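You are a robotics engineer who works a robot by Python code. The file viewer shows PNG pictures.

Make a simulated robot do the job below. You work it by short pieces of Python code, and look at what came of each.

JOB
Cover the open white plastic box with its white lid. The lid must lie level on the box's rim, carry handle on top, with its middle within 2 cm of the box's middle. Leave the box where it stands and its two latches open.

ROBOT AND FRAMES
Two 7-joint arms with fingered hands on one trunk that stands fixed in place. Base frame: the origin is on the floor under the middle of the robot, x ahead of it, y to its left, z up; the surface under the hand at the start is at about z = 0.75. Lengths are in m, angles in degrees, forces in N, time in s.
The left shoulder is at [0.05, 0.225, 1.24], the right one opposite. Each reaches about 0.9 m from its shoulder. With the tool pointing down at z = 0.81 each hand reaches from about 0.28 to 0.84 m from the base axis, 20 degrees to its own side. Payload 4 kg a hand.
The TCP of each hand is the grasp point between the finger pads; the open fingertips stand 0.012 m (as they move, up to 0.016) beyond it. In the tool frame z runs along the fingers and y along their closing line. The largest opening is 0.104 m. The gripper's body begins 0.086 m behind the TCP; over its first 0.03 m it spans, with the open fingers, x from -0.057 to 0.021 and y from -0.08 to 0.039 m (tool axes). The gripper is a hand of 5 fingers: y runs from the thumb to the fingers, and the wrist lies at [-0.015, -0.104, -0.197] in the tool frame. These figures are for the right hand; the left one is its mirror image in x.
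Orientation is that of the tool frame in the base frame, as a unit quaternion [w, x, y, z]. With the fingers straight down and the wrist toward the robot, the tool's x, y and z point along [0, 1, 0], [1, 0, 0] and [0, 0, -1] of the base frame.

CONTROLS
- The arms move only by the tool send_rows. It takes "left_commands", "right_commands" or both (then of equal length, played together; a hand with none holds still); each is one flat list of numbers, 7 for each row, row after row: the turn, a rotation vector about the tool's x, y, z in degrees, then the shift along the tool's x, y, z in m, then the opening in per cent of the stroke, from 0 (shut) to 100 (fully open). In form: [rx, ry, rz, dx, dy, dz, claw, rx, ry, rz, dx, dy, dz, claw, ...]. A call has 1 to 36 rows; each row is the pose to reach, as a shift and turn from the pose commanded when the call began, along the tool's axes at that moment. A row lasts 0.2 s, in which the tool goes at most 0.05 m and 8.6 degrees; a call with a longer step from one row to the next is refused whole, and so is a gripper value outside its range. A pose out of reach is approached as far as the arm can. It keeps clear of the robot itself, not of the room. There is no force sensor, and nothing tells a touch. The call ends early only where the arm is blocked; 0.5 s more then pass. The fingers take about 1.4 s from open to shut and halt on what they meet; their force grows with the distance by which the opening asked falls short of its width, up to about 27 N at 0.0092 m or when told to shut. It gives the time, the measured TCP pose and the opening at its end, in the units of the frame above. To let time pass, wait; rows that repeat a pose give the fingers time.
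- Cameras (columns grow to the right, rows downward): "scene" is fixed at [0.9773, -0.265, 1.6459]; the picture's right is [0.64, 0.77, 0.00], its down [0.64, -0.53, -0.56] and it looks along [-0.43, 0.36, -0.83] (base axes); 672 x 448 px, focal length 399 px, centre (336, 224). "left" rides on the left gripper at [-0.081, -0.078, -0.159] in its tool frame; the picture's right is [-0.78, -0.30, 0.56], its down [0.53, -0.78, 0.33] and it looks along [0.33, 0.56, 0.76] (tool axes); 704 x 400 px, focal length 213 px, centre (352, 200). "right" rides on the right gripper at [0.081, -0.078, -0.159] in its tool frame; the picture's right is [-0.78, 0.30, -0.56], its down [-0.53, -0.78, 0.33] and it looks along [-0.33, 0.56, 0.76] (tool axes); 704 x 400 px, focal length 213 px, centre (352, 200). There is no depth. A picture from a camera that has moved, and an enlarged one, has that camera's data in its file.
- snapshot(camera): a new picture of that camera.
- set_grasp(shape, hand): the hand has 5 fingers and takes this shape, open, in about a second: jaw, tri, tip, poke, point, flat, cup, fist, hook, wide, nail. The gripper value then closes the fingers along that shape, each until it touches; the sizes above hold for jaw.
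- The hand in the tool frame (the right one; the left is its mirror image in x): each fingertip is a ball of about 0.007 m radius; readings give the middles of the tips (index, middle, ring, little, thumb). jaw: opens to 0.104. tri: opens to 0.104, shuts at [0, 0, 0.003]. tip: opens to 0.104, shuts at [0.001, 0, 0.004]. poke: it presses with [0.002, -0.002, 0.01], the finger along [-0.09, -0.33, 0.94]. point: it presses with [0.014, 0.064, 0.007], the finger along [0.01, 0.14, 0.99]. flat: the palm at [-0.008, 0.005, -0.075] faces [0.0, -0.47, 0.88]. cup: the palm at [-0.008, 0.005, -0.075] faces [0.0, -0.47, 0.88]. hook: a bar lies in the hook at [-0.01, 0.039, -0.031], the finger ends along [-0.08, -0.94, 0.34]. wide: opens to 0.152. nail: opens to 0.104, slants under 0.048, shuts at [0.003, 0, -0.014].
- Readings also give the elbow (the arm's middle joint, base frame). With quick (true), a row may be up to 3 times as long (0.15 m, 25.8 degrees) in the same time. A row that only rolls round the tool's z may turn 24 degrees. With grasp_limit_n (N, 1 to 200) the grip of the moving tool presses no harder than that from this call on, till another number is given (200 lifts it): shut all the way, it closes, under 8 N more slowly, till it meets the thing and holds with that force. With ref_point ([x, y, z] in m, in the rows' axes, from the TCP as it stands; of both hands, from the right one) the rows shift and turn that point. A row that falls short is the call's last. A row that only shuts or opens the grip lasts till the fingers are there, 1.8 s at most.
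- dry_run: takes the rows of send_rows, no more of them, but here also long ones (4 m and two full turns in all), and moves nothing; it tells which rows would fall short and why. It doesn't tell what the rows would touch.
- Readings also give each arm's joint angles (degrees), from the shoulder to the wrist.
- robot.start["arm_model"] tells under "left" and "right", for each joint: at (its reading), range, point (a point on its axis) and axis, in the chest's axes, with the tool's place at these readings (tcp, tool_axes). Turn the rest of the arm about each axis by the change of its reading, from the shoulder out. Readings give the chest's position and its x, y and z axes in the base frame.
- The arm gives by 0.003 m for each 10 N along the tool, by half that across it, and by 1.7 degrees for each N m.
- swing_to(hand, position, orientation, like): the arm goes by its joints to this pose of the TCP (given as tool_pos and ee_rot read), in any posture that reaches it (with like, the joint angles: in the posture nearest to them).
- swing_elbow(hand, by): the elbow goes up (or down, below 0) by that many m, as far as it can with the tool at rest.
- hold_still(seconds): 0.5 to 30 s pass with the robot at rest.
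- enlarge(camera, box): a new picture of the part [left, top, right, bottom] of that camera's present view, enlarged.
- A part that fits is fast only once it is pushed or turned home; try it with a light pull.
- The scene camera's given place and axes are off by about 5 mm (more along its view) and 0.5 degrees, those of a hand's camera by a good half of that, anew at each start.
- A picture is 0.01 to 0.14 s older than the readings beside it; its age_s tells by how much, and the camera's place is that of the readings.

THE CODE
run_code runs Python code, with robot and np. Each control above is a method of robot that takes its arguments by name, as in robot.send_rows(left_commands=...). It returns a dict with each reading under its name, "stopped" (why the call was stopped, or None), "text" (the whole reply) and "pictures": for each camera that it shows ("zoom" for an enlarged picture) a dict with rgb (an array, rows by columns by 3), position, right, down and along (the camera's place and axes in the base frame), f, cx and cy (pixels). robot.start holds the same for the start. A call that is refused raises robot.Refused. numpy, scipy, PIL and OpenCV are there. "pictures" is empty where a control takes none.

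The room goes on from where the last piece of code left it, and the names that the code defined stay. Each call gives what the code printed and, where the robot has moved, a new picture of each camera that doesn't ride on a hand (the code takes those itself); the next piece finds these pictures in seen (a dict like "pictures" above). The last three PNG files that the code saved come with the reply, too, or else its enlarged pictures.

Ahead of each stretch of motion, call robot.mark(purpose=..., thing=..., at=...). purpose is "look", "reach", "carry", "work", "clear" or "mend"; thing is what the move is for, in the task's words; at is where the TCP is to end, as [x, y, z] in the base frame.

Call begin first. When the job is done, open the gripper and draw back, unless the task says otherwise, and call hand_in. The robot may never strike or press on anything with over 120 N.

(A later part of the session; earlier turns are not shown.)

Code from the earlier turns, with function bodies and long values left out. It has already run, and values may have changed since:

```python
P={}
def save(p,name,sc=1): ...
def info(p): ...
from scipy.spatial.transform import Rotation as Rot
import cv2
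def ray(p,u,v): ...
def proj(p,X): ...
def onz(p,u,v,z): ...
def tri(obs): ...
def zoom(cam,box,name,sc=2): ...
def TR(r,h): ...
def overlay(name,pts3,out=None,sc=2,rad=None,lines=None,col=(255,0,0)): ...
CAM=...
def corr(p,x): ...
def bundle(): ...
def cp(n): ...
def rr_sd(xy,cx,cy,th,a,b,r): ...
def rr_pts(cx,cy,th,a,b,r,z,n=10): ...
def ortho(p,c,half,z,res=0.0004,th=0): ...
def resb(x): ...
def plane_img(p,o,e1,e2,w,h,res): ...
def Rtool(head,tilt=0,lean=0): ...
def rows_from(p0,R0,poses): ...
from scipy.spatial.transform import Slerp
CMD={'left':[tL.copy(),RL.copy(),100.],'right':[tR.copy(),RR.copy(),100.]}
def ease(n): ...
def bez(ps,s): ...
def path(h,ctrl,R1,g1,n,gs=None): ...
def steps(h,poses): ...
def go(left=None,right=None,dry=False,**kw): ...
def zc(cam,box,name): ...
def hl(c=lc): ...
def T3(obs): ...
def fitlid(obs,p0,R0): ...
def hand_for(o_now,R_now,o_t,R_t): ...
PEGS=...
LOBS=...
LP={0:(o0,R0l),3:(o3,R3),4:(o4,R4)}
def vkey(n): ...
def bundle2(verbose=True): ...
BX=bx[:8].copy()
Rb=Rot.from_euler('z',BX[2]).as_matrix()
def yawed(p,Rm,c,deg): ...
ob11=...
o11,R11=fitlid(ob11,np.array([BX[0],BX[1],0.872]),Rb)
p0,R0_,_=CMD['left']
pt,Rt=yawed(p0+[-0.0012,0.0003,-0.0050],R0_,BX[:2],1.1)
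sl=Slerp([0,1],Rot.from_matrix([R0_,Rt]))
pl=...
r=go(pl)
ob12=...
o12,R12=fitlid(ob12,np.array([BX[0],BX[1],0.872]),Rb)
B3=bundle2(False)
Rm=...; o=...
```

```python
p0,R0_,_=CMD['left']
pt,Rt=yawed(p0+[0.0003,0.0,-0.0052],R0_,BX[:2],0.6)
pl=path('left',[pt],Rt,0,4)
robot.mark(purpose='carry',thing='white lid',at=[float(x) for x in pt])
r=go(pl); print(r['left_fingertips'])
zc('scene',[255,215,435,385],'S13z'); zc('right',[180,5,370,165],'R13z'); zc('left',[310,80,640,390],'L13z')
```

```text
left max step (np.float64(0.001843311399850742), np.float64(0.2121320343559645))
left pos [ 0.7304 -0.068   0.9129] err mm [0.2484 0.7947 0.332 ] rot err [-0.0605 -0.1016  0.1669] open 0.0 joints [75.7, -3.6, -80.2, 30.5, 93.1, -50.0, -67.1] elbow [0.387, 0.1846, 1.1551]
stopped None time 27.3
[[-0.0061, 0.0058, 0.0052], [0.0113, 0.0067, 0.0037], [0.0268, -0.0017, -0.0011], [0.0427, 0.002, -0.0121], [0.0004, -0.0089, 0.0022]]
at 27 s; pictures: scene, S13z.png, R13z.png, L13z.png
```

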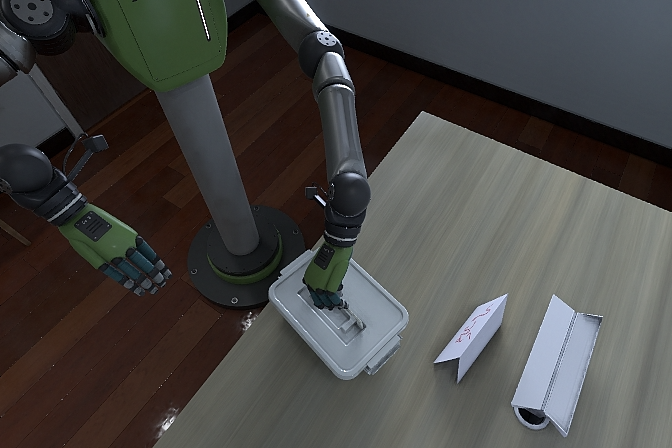

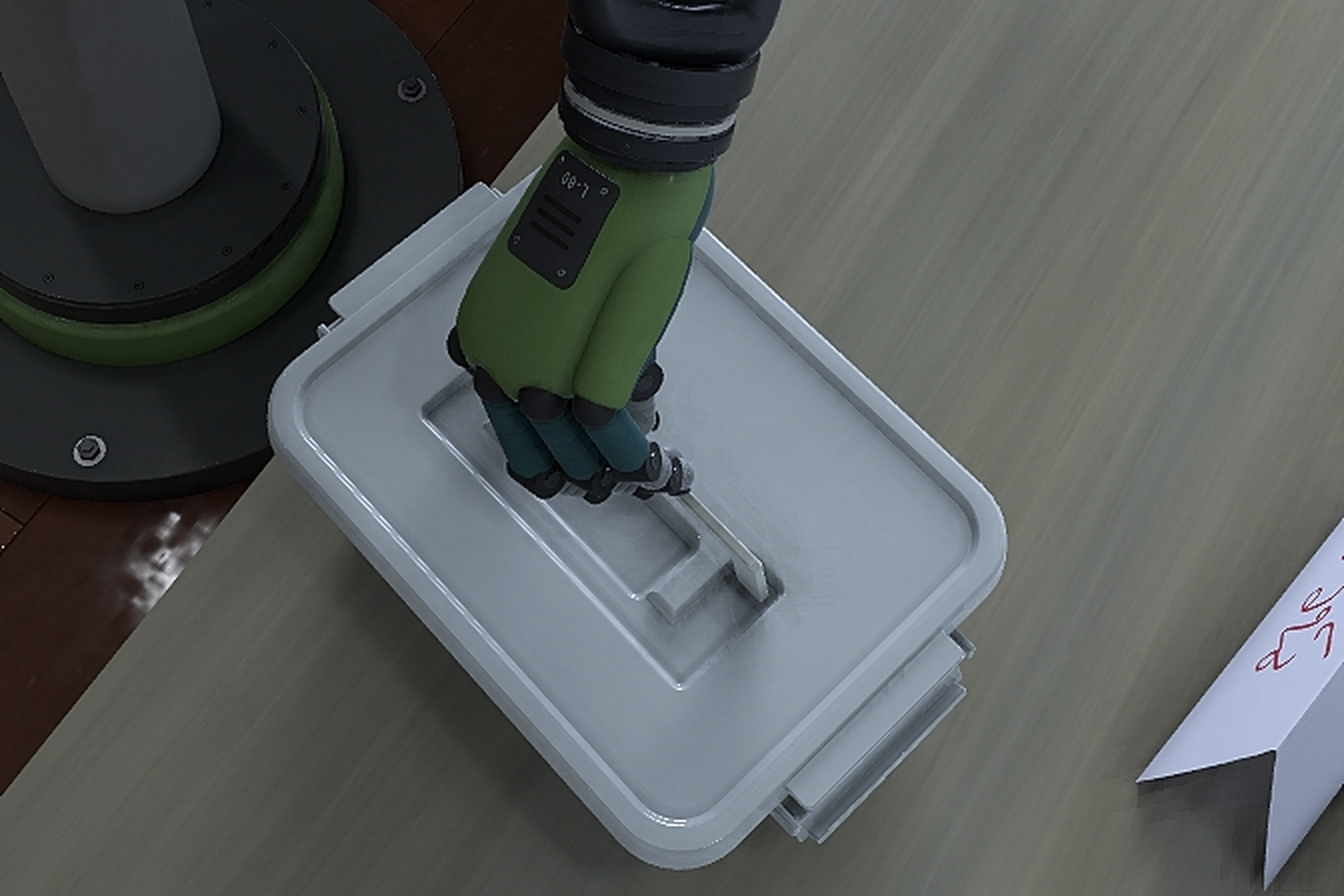

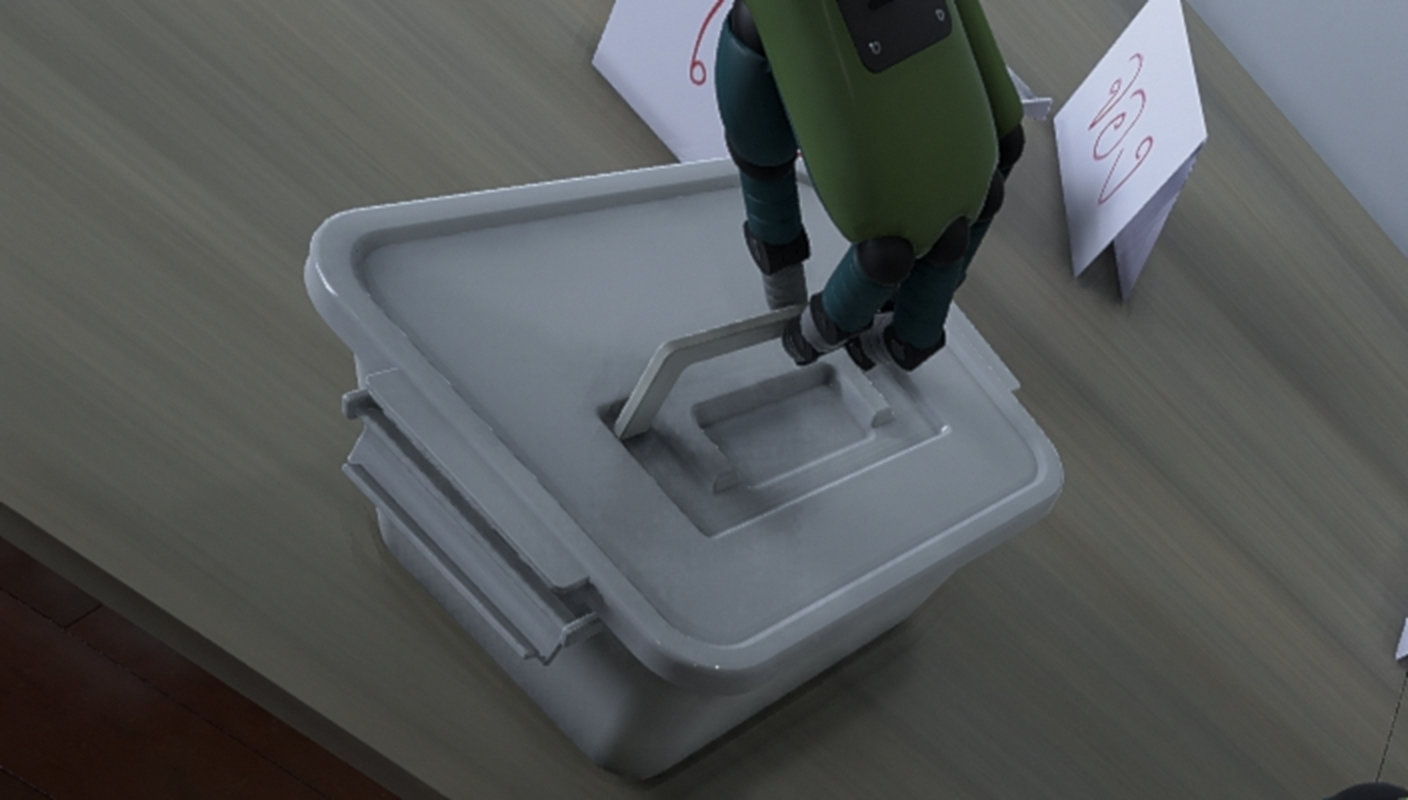

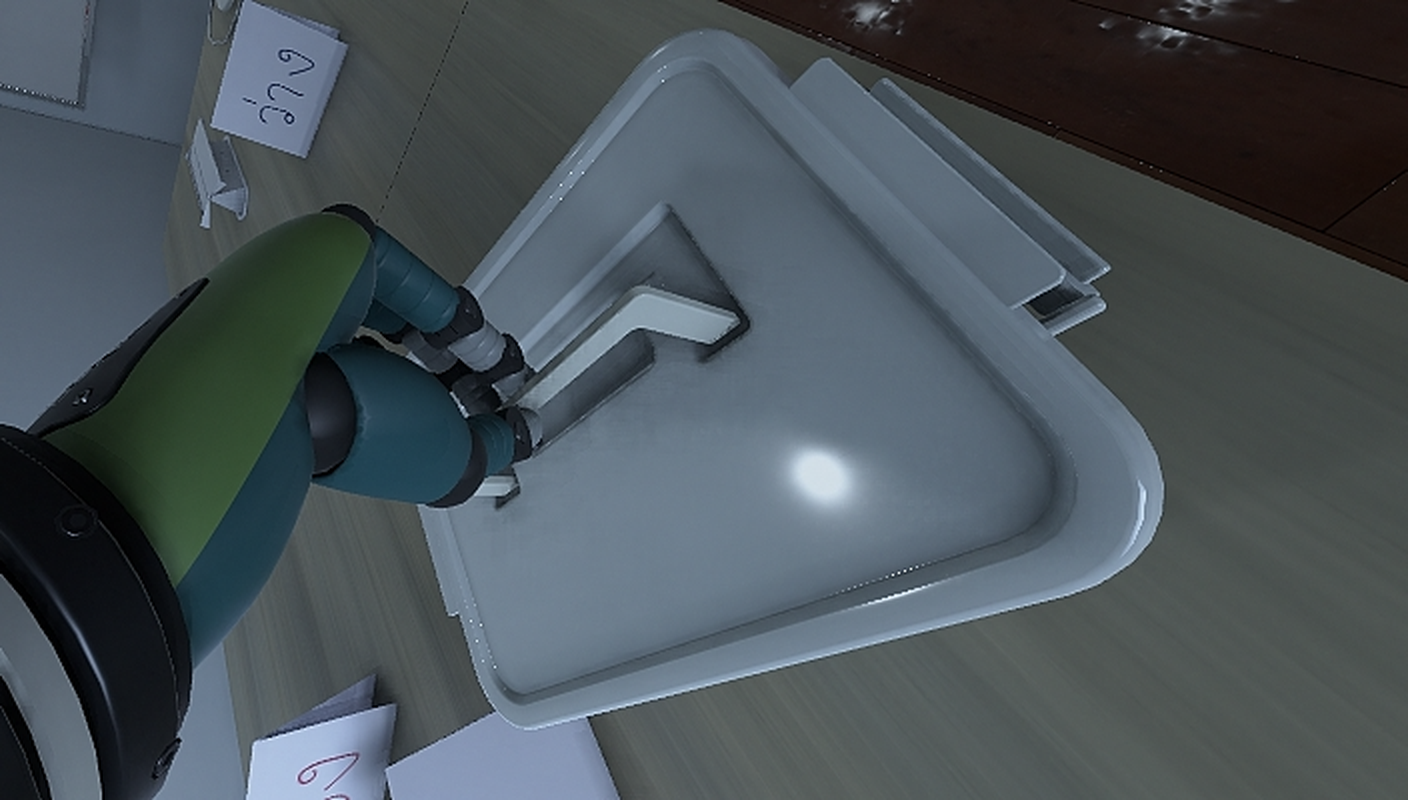

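```python
ob13=[('tabA','S13z',327,301),('tabA','R13z',565,588),('tabA','L13z',826,56),('tabB','S13z',481,181),('tabB','R13z',365,377),('tabB','L13z',1068,274),
('recA','S13z',418,412),('recA','R13z',712,538),('recA','L13z',666,200),('recB','S13z',680,691),('recB','R13z',951,429),('tabC','S13z',810,811),('tabC','R13z',1020,386),('tabD','S13z',964,653),('tabD','L13z',447,615),('slotN','R13z',596,410),('slotN','L13z',753,325)]
o13,R13=fitlid(ob13,np.array([BX[0],BX[1],0.866]),Rb)
LOBS[13]=ob13; LP[13]=(o13,R13); PEGS.append(((-1,1),'L13z',1101,303,4))
B3=bundle2(False); print('box',B3[4],np.degrees(B3[4][2]))
for i in [12,13]:
    o,Rm=B3[6][i]; print('lid',i,o,Rot.from_matrix(Rm).as_euler('ZYX',degrees=True),[round((o+Rm@np.array([a*.11,b*.085,0]))[2],4) for a,b in [(1,1),(1,-1),(-1,-1),(-1,1)]])
zc('right',[265,70,350,150],'R13b'); zc('right',[205,35,290,145],'R13a'); zc('scene',[320,298,420,388],'S13a')
```

```text
lid at [ 0.7326 -0.0622  0.8654] yaw,pitch,roll [3.2041 0.5889 0.6472] res mm [ 0.1 -0.  -1.1  0.3 -0.7  0.4 -0.7 -0.2  0.3  0.1 -0.7  0.5 -0.1  0.1
 -1.1  0.2 -0.   0.7 -0.7 -0.5  0.   0.3 -0.4 -0.8  0.7 -0.1 -0.1 -0.5
  1.2  0.   0.6 -0.4 -0.9  0.3]
box [ 0.7322 -0.0616  0.0587  0.1232  0.0931  0.0285  0.8704  0.0058  0.1375
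  0.0477  0.859 ] 3.364892877293902
lid 12 [ 0.7319 -0.062   0.8697] [ 2.646   1.7298 -0.6015] [np.float64(0.8655), np.float64(0.8673), np.float64(0.8739), np.float64(0.8722)]
lid 13 [ 0.7329 -0.0622  0.8654] [3.1739 0.6528 0.6094] [np.float64(0.8651), np.float64(0.8633), np.float64(0.8658), np.float64(0.8676)]
at 27 s; pictures: R13b.png, R13a.png, S13a.png
```

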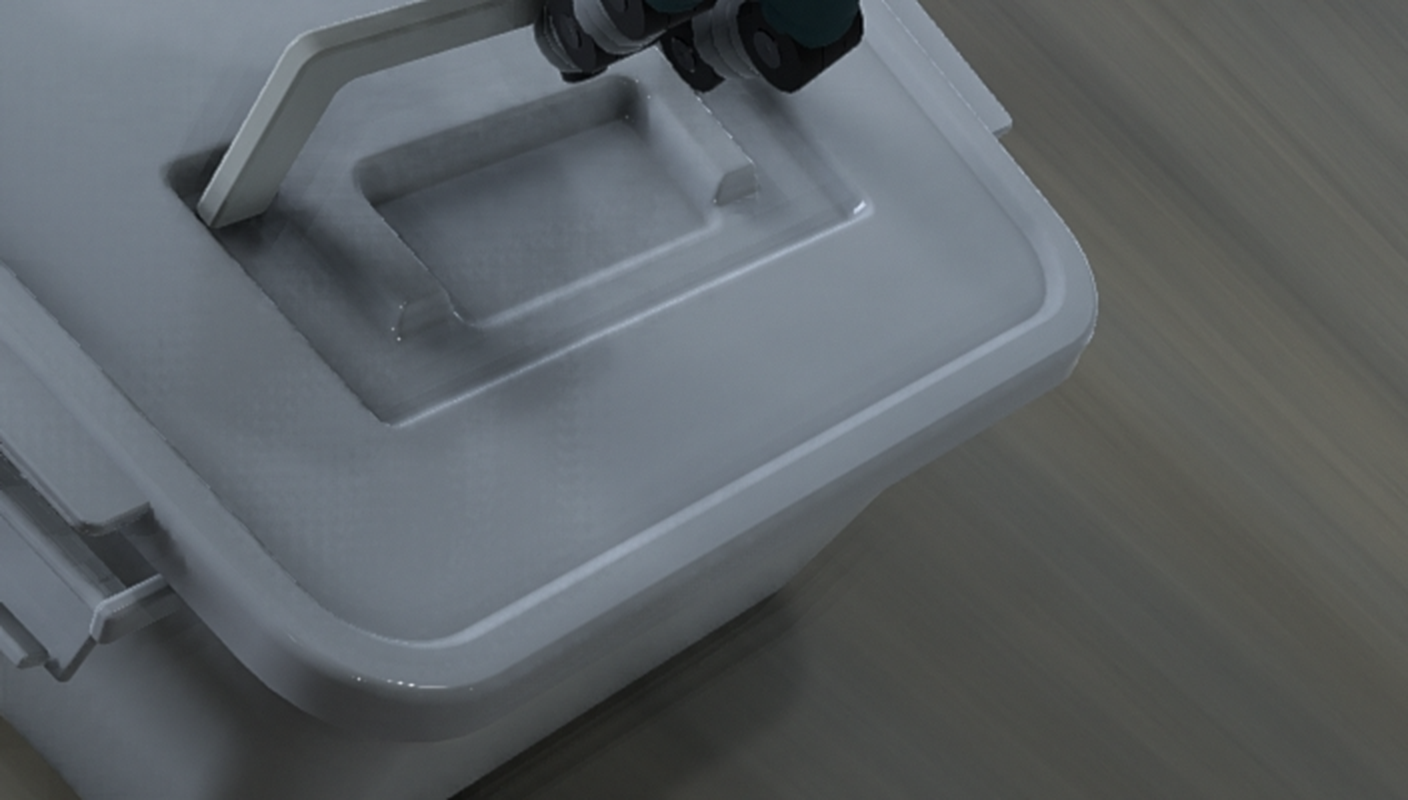

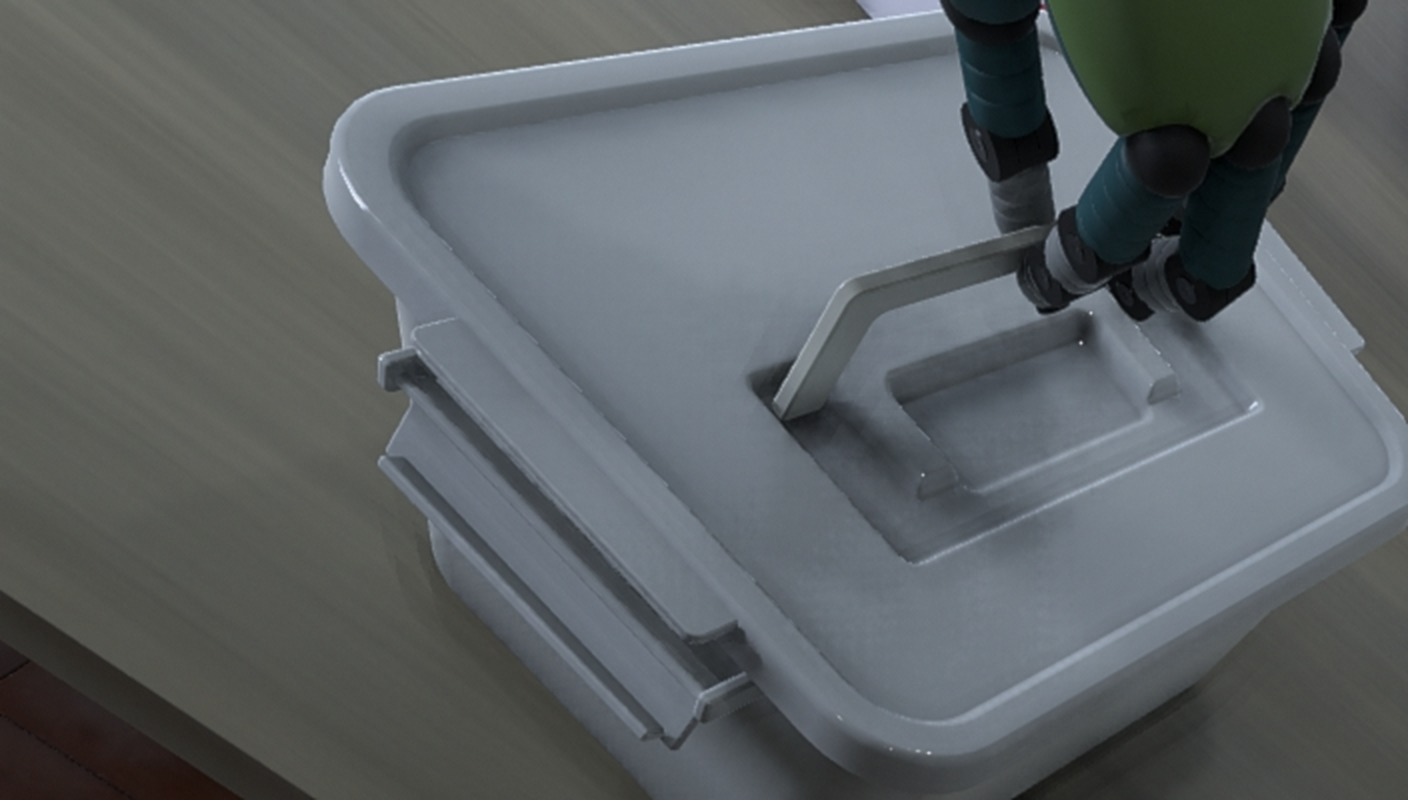

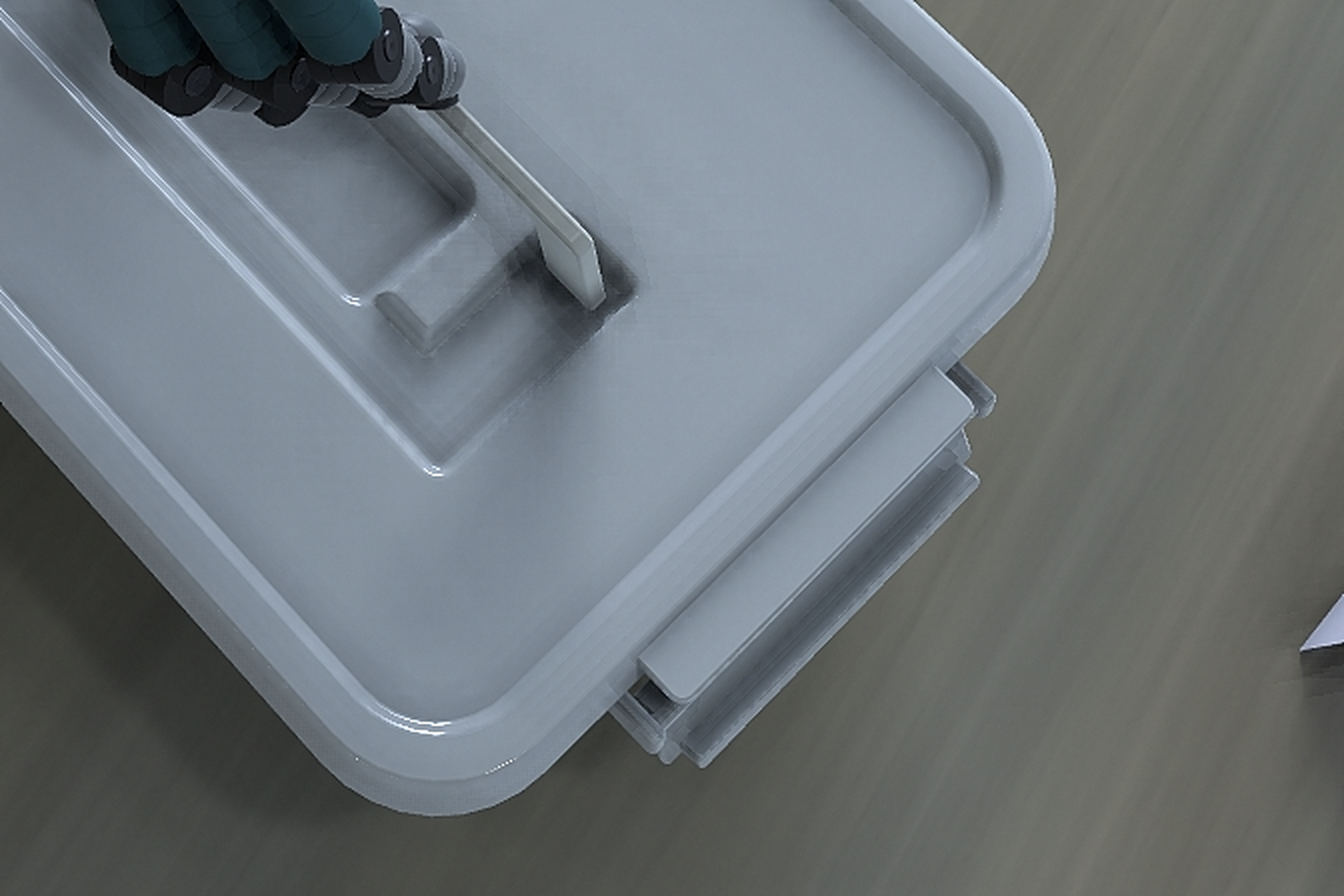

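```python
p0,R0_,_=CMD['left']
pt=p0+[-0.0003,0.0,-0.0035]
pl=path('left',[pt],R0_,0,3)
robot.mark(purpose='work',thing='white lid',at=[float(x) for x in pt])
r=go(pl); print(r['left_fingertips'])
zc('scene',[255,215,435,385],'S14z'); zc('right',[180,5,370,165],'R14z'); zc('left',[310,80,640,390],'L14z')
def track(a,b,pts,w=14):
    A=cv2.cvtColor(P[a]['rgb'].astype(np.uint8),cv2.COLOR_RGB2GRAY);B=cv2.cvtColor(P[b]['rgb'].astype(np.uint8),cv2.COLOR_RGB2GRAY)
    B=np.clip(B*(A.mean()/B.mean()),0,255).astype(np.uint8)
    p=(np.array(pts,np.float32)/2-0.5).reshape(-1,1,2)
    q,s_,e=cv2.calcOpticalFlowPyrLK(A,B,p,None,winSize=(w,w),maxLevel=2)
    return (q.reshape(-1,2)+0.5)*2
def trackobs(ob,i0,i1):
    out=[]
    for c in 'SRL':
        sub=[o for o in ob if o[1][0]==c]
        if not sub or f'{c}{i1}z' not in P: continue
        q=track(f'{c}{i0}z',f'{c}{i1}z',[o[2:] for o in sub]); print(c,np.round(q-np.array([o[2:] for o in sub]),1).tolist())
        out+=[(o[0],f'{c}{i1}z',float(u),float(v)) for o,(u,v) in zip(sub,q)]
    return out
ob14=trackobs(ob13,13,14); o14,R14=fitlid(ob14,o13,R13)
```

```text
left max step (np.float64(0.0017564168070249469), np.float64(0.0))
left pos [ 0.729  -0.0683  0.9121] err mm [-0.8516  0.4947  3.032 ] rot err [-0.0286 -0.3415  0.0474] open 0.0 joints [75.5, -3.6, -80.1, 30.5, 92.9, -49.7, -67.3] elbow [0.3891, 0.1822, 1.1551]
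stopped None time 28.0
[[-0.0061, 0.0058, 0.0052], [0.0113, 0.0067, 0.0037], [0.0268, -0.0017, -0.0011], [0.0427, 0.002, -0.0121], [0.0004, -0.0089, 0.0022]]
S [[0.9, 3.2], [0.3, 2.9], [0.6, 2.5], [-0.1, 0.7], [0.6, 0.3], [0.4, 0.1]]
R [[0.9, 4.6], [1.5, 1.5], [-0.1, 3.3], [0.2, 1.0], [0.4, -0.4], [0.0, 4.3]]
L [[1.6, 1.1], [1.5, 1.5], [0.8, 1.4], [-1.3, 2.5], [0.7, 1.6]]
lid at [ 0.7329 -0.0624  0.8648] yaw,pitch,roll [3.1864 0.1267 1.1113] res mm [-0.1 -0.1 -0.8 -0.4 -0.3  0.1 -0.8 -0.3 -0.7 -0.6 -0.2 -0.4 -1.3  0.1
  0.3  0.9 -1.2  0.2  0.1  0.3  1.   0.2  0.8 -0.9 -0.9  0.7 -0.3  0.6
 -0.1  1.   1.1  1.1 -0.9  0.5]
at 28 s; pictures: scene, S14z.png, R14z.png, L14z.png
```

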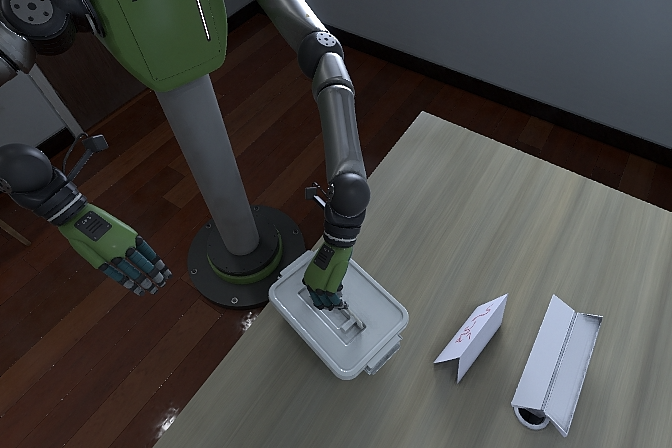

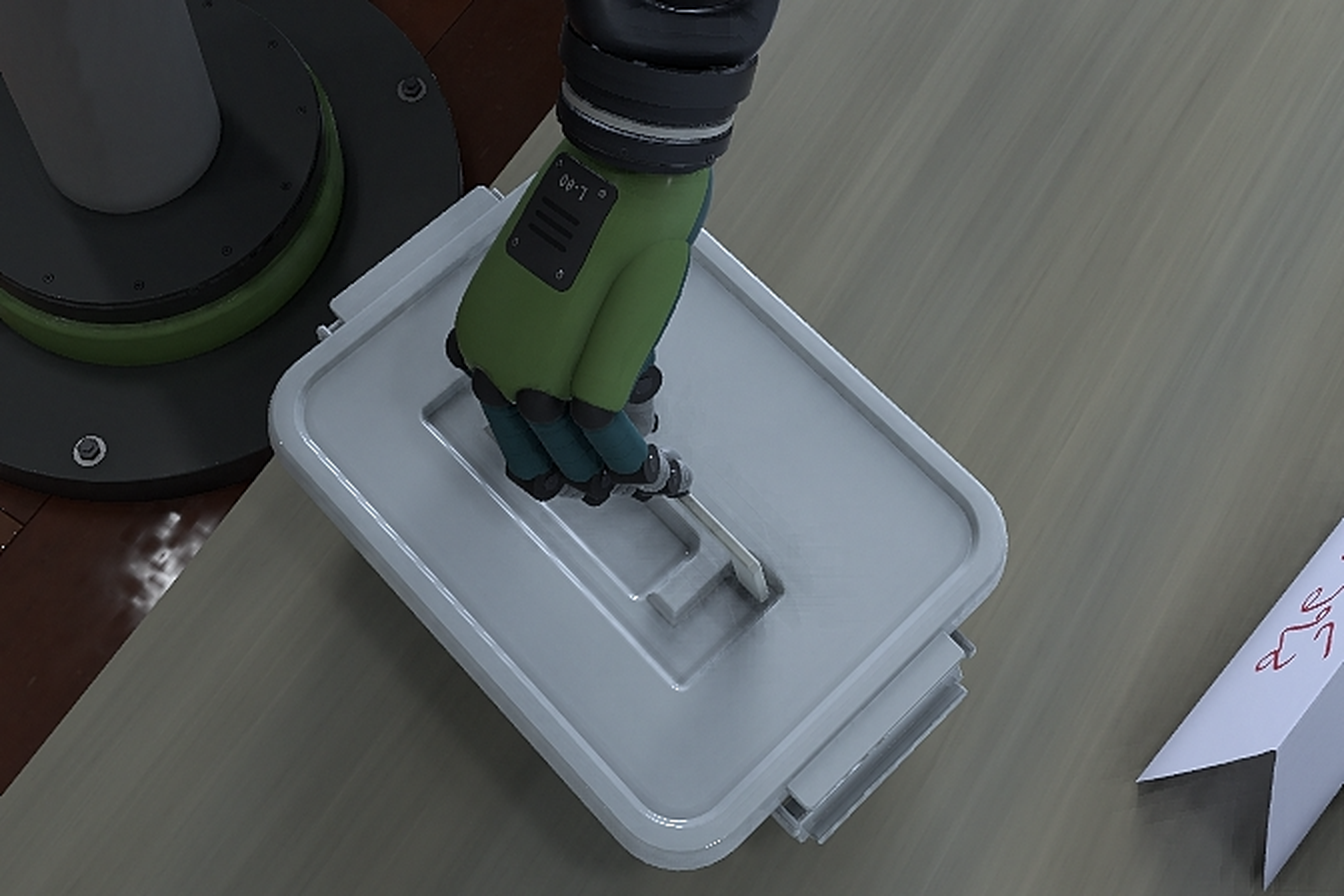

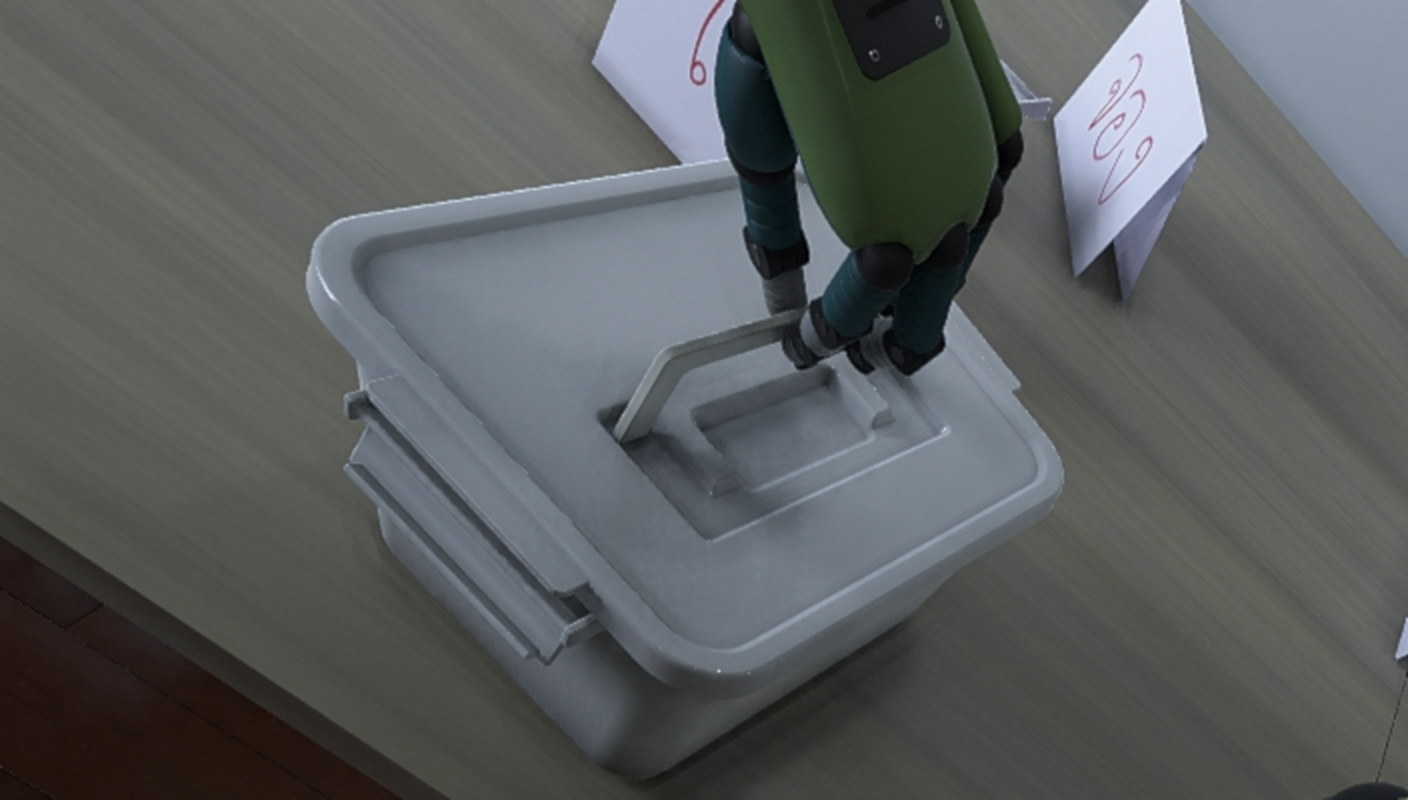

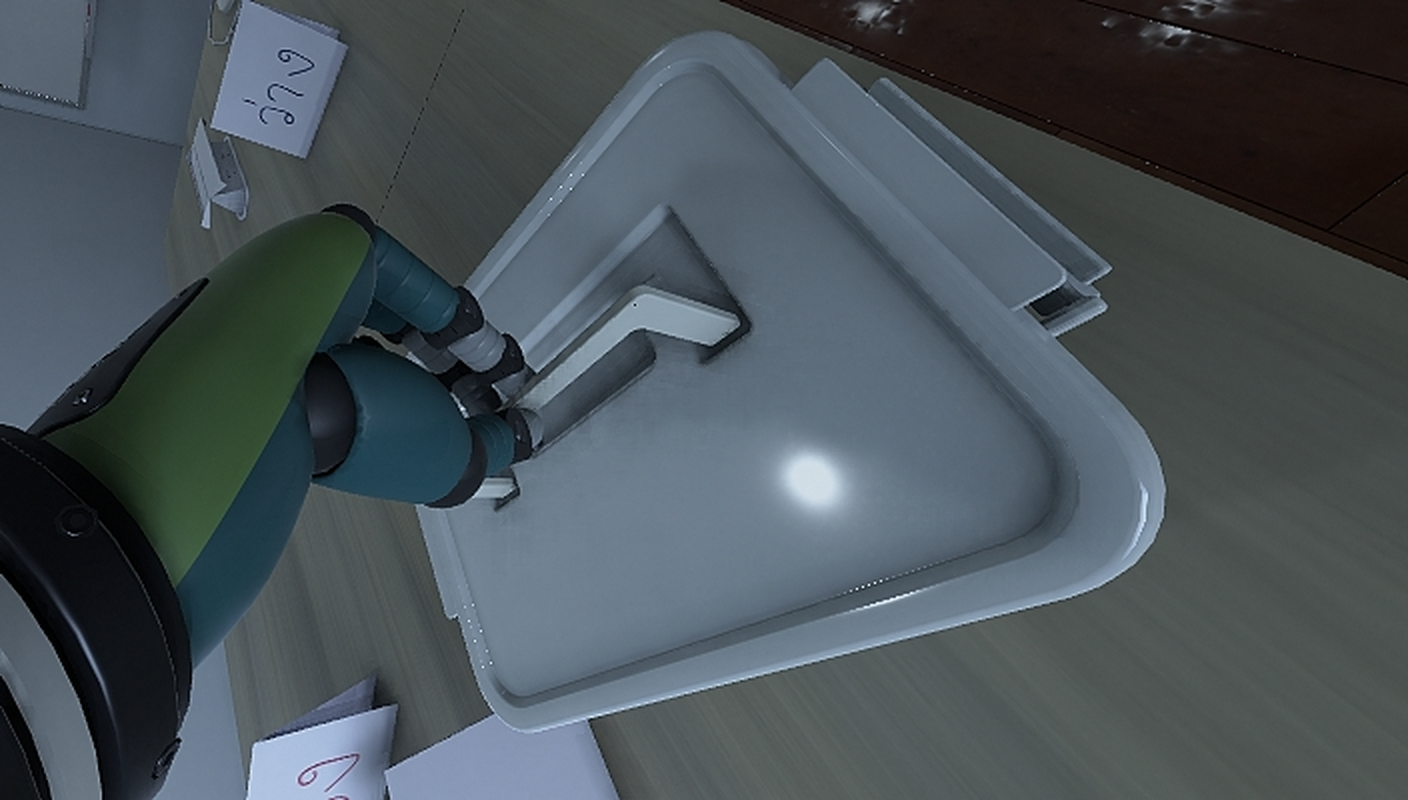

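```python
p0,R0_,_=CMD['left']
p1=p0+[0,0,0.0025]
end=np.array([0.60,0.17,1.05])
pl=[(p1,R0_,10),(p1,R0_,25),(p1,R0_,40),(p1,R0_,50)]
Re=Rtool(-55,15); sl=Slerp([0,1],Rot.from_matrix([R0_,Re]))
for s in ease(14):
    pl.append((bez([p1,p1+[0,0,0.13],p1+[-0.04,0.06,0.14],end],s),sl(max(0,(s-0.1)/0.9)).as_matrix(),50+50*min(1,s*1.5)))
r=go(pl,dry=True)
if r['text'].startswith('every row is in reach'):
    robot.mark(purpose='clear',thing='white lid',at=[float(x) for x in end])
    r=go(pl)
    zc('scene',[255,215,435,385],'S15z'); zc('right',[180,5,370,165],'R15z')
    P['L15']=robot.snapshot(camera='left')['pictures']['left']; CAM['L15']='left'; save(P['L15'],'L15.png',2)
```

```text
left max step (np.float64(0.04070286849016417), np.float64(3.884529622973827))
every row is in reach
left fingertips at the last pose, as now bent (base frame): [[0.599, 0.164, 1.044], [0.613, 0.171, 1.049], [0.62, 0.187, 1.058], [0.632, 0.191, 1.073], [0.595, 0.178, 1.047]]
left max step (np.float64(0.04070286849016417), np.float64(3.884529622973827))
left pos [0.5999 0.1714 1.0527] err mm [-0.1  1.4  2.7] rot err [0.1148 0.2044 0.253 ] open 0.0969 joints [88.8, 50.1, -87.4, 101.7, 77.5, -54.0, -4.5] elbow [0.2884, 0.483, 1.2334]
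stopped None time 33.9
at 36 s; pictures: scene, S15z.png, R15z.png, L15.png
```

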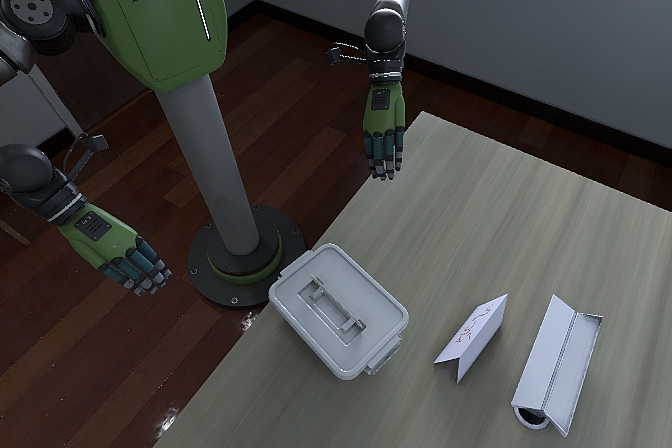

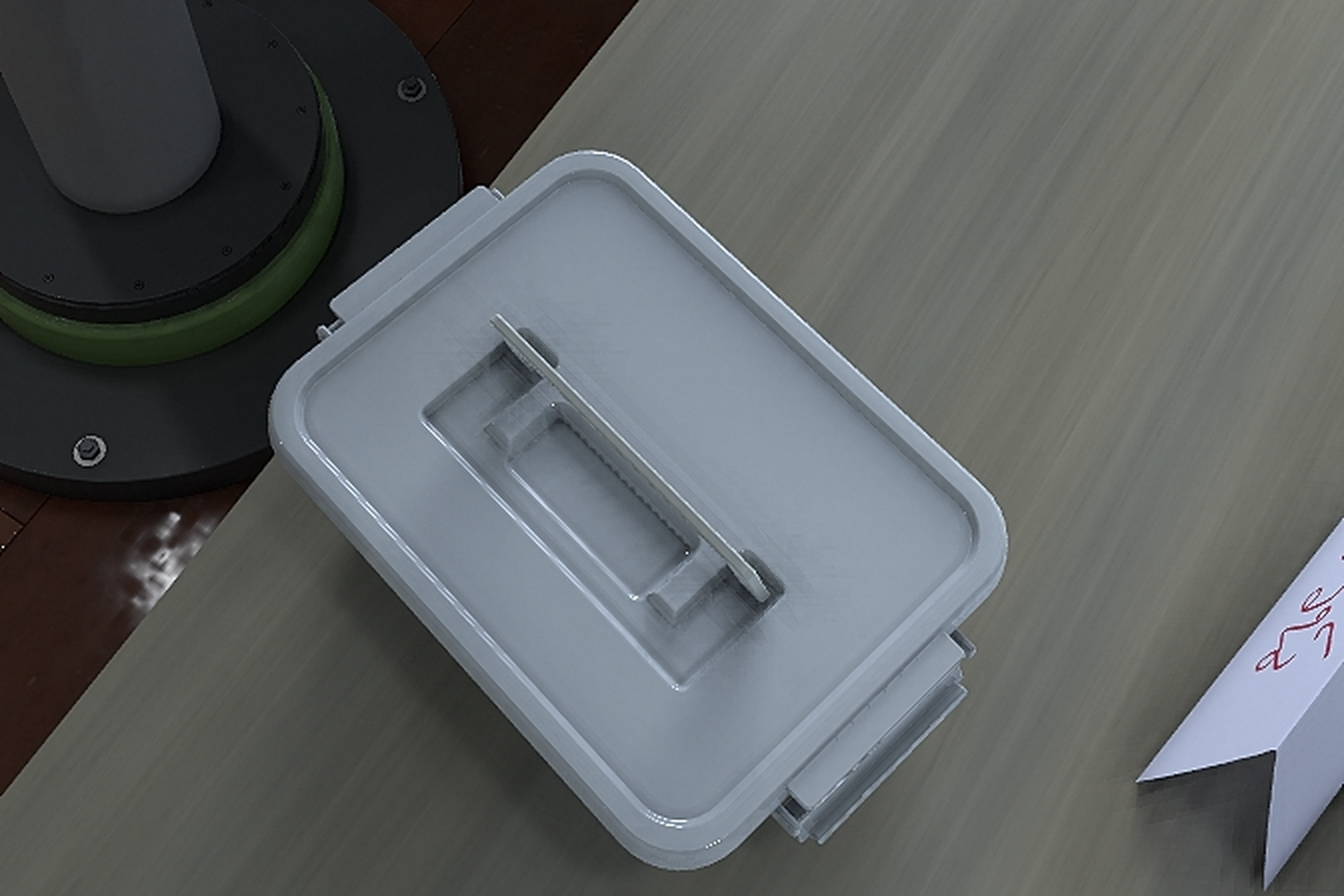

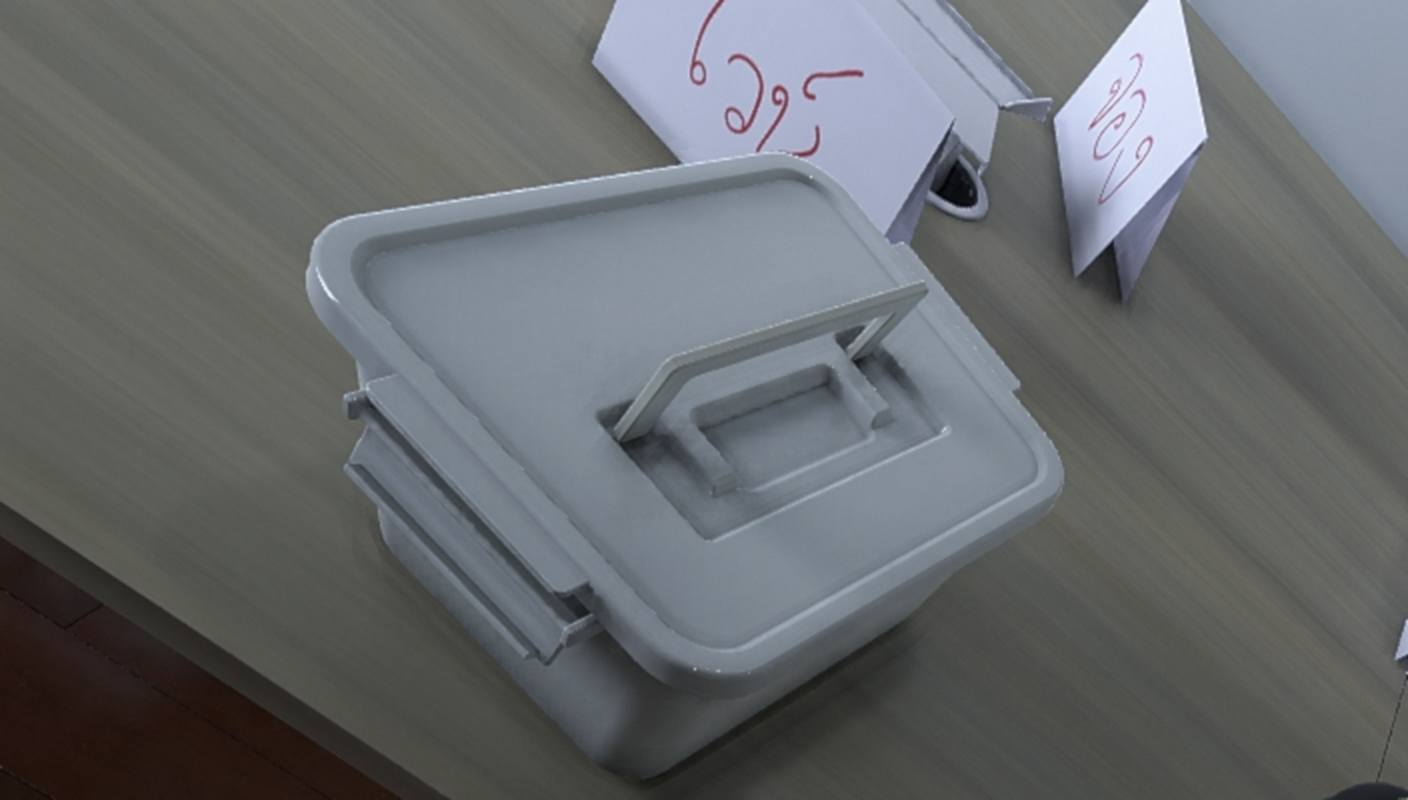

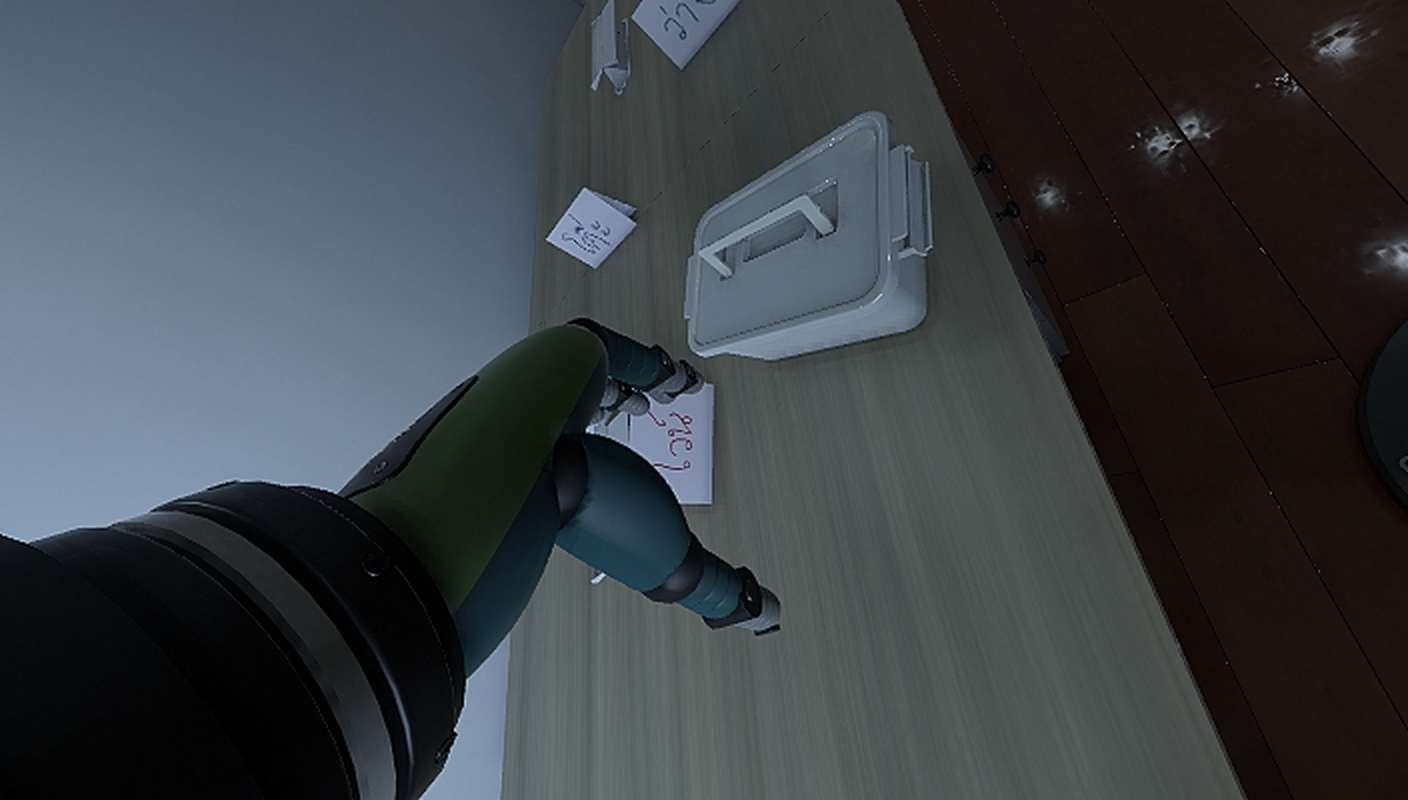

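```python
zc('left',[330,45,480,190],'L15b')
ob15=trackobs([o for o in ob14 if o[1][0]!='L'],14,15)
o15,R15=fitlid(ob15,o14,R14)
print('offset from the box middle, mm',(o15[:2]-BX[:2])*1000,'box heading',np.degrees(BX[2]))
zc('scene',[320,298,420,388],'S15a')
print('latch shift px',track('Sb2','S15a',[(975,478),(702,762),(990,400)],20)-np.array([(975,478),(702,762),(990,400)]), 'mm/px',0.85/P['S15a']['f']/2*1000)
```

```text
S [[0.0, 0.0], [234.9, -250.0], [63.6, 26.7], [-88.0, -42.4], [0.2, -0.5], [-0.4, -0.1]]
R [[-0.6, -0.3], [0.3, 0.7], [-0.1, -0.3], [-0.2, 0.8], [-1.5, -0.5], [0.5, 0.3]]
lid at [ 0.7332 -0.0619  0.8645] yaw,pitch,roll [3.3276 0.4685 1.3209] res mm [   0.2   -0.  -100.4  105.6  -25.2  -10.5   32.5   15.6    0.    -0.3
    0.5   -0.4   -0.8   -0.2    0.4    0.1   -1.    -0.1   -0.3    0.
    0.9    0.7    0.7   -1.4]
offset from the box middle, mm [ 0.9239 -0.4732] box heading 3.3767954868221373
latch shift px [[  2.431    3.0945]
 [  3.3424   2.6696]
 [-13.5336 -33.5971]] mm/px 0.21377194306121425
at 39 s; pictures: L15b.png, S15a.png
```

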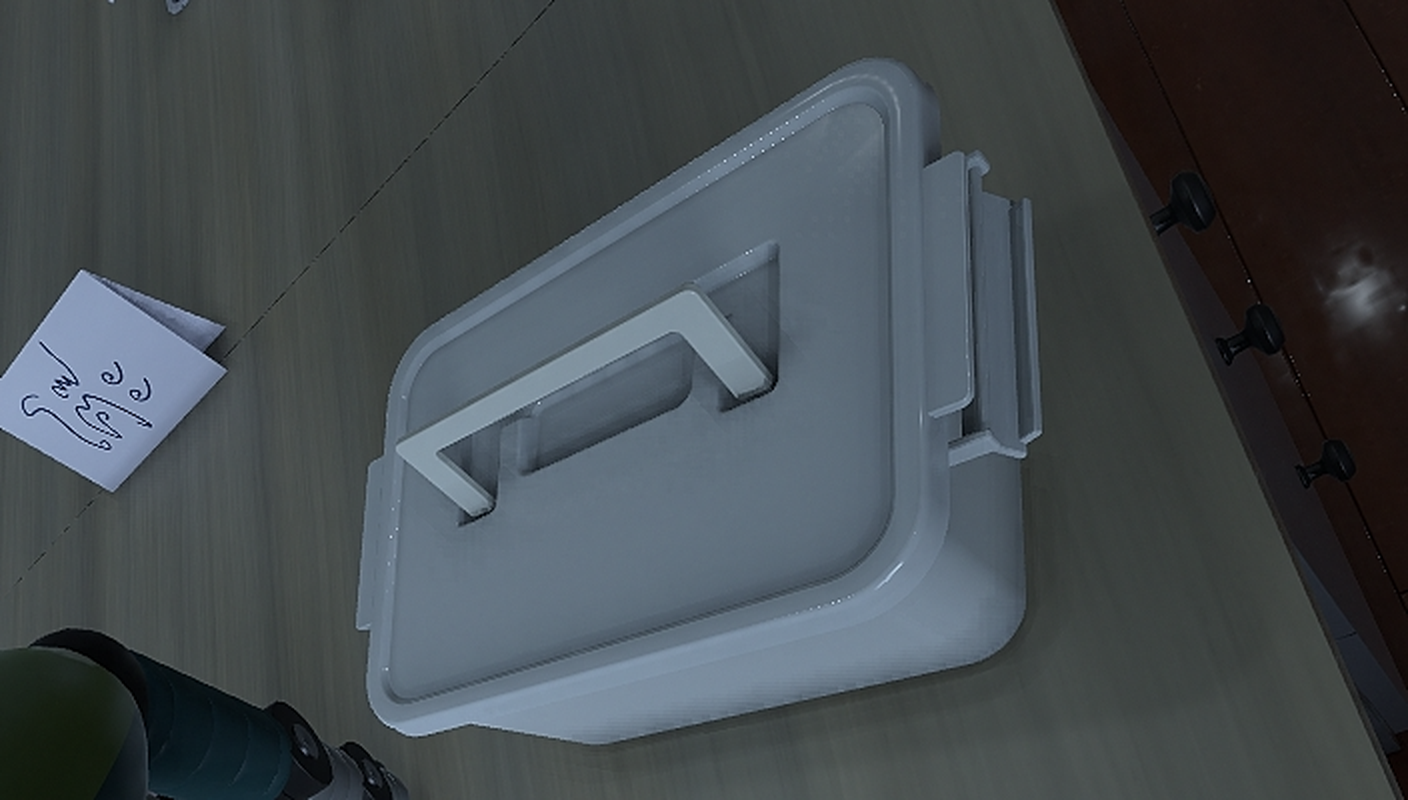

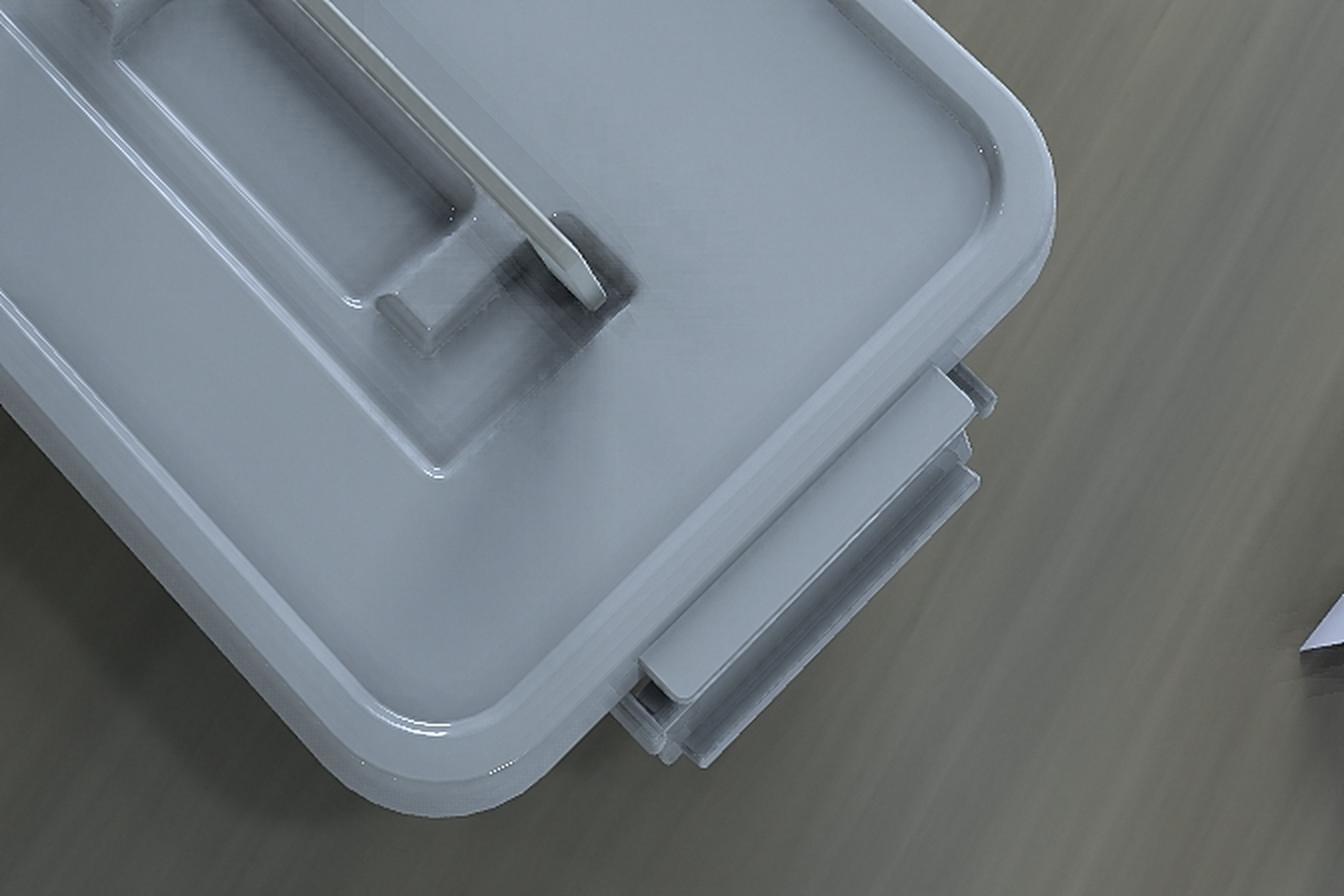

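```python
ob15=[('tabA','S15z',328,304),('tabB','S15z',481,184),('tabC','S15z',810,811),('tabD','S15z',964,653),('recA','S15z',419,414),('recB','S15z',680,691),
('tabA','R15z',566,592),('tabB','R15z',365,382),('tabC','R15z',1020,386),('tabD','R15z',905,240),('recA','R15z',711,541),('recB','R15z',951,430),('slotN','R15z',596,414),
('tabA','L15b',964,150),('tabB','L15b',971,401),('tabC','L15b',370,463),('tabD','L15b',356,628),('recA','L15b',779,239),('slotN','L15b',778,386)]
o15,R15=fitlid(ob15,o14,R14)
for n in ['S15z','R15z','L15b']: fitlid([o for o in ob15 if o[1]==n],o15,R15)
LOBS[15]=ob15; LP[15]=(o15,R15)
B4=bundle2(False); o,Rm=B4[6][15]; print('lid',o,Rot.from_matrix(Rm).as_euler('ZYX',degrees=True),'box',B4[4][:2],np.degrees(B4[4][2]))
zc('left',[405,125,475,185],'L16a'); zc('right',[265,100,325,160],'R16a'); zc('scene',[255,215,435,385],'S16z')
```

```text
lid at [ 0.733  -0.0619  0.8637] yaw,pitch,roll [ 3.1467 -0.0573  0.3462] res mm [ 0.5 -0.   0.1  0.2 -0.1 -0.8  0.2 -0.3  0.1  0.2 -0.4 -0.3 -2.1  0.4
  0.2  0.8  0.8 -0.4  0.4  0.9 -1.5  0.2 -0.2  0.1 -0.  -0.3 -0.5 -0.2
 -0.7 -1.   0.1  0.3  0.3  0.  -0.3  0.5 -1.1 -0.4]
lid at [ 0.7331 -0.0621  0.8637] yaw,pitch,roll [3.2443 0.4567 0.2431] res mm [ 0.2 -0.2 -0.2 -0.1  0.1 -0.3  0.2  0.2 -0.   0.2 -0.3  0.1]
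lid at [ 0.731  -0.0634  0.8665] yaw,pitch,roll [3.6954 0.7114 0.7642] res mm [-0.6  0.5  0.2 -0.1  0.3 -0.4 -0.5  0.3 -0.1  0.2 -0.   0.   0.7 -0.8]
lid at [ 0.732  -0.0612  0.8644] yaw,pitch,roll [ 2.9682 -0.1601 -0.1579] res mm [ 0.2 -0.1  0.1 -0.2 -0.2 -0.2  0.3  0.1  0.2  0.4 -0.6 -0. ]
lid [ 0.7333 -0.0623  0.8641] [3.1593 0.079  0.3227] box [ 0.7324 -0.0616] 3.375380738942762
at 42 s; pictures: L16a.png, R16a.png, S16z.png
```

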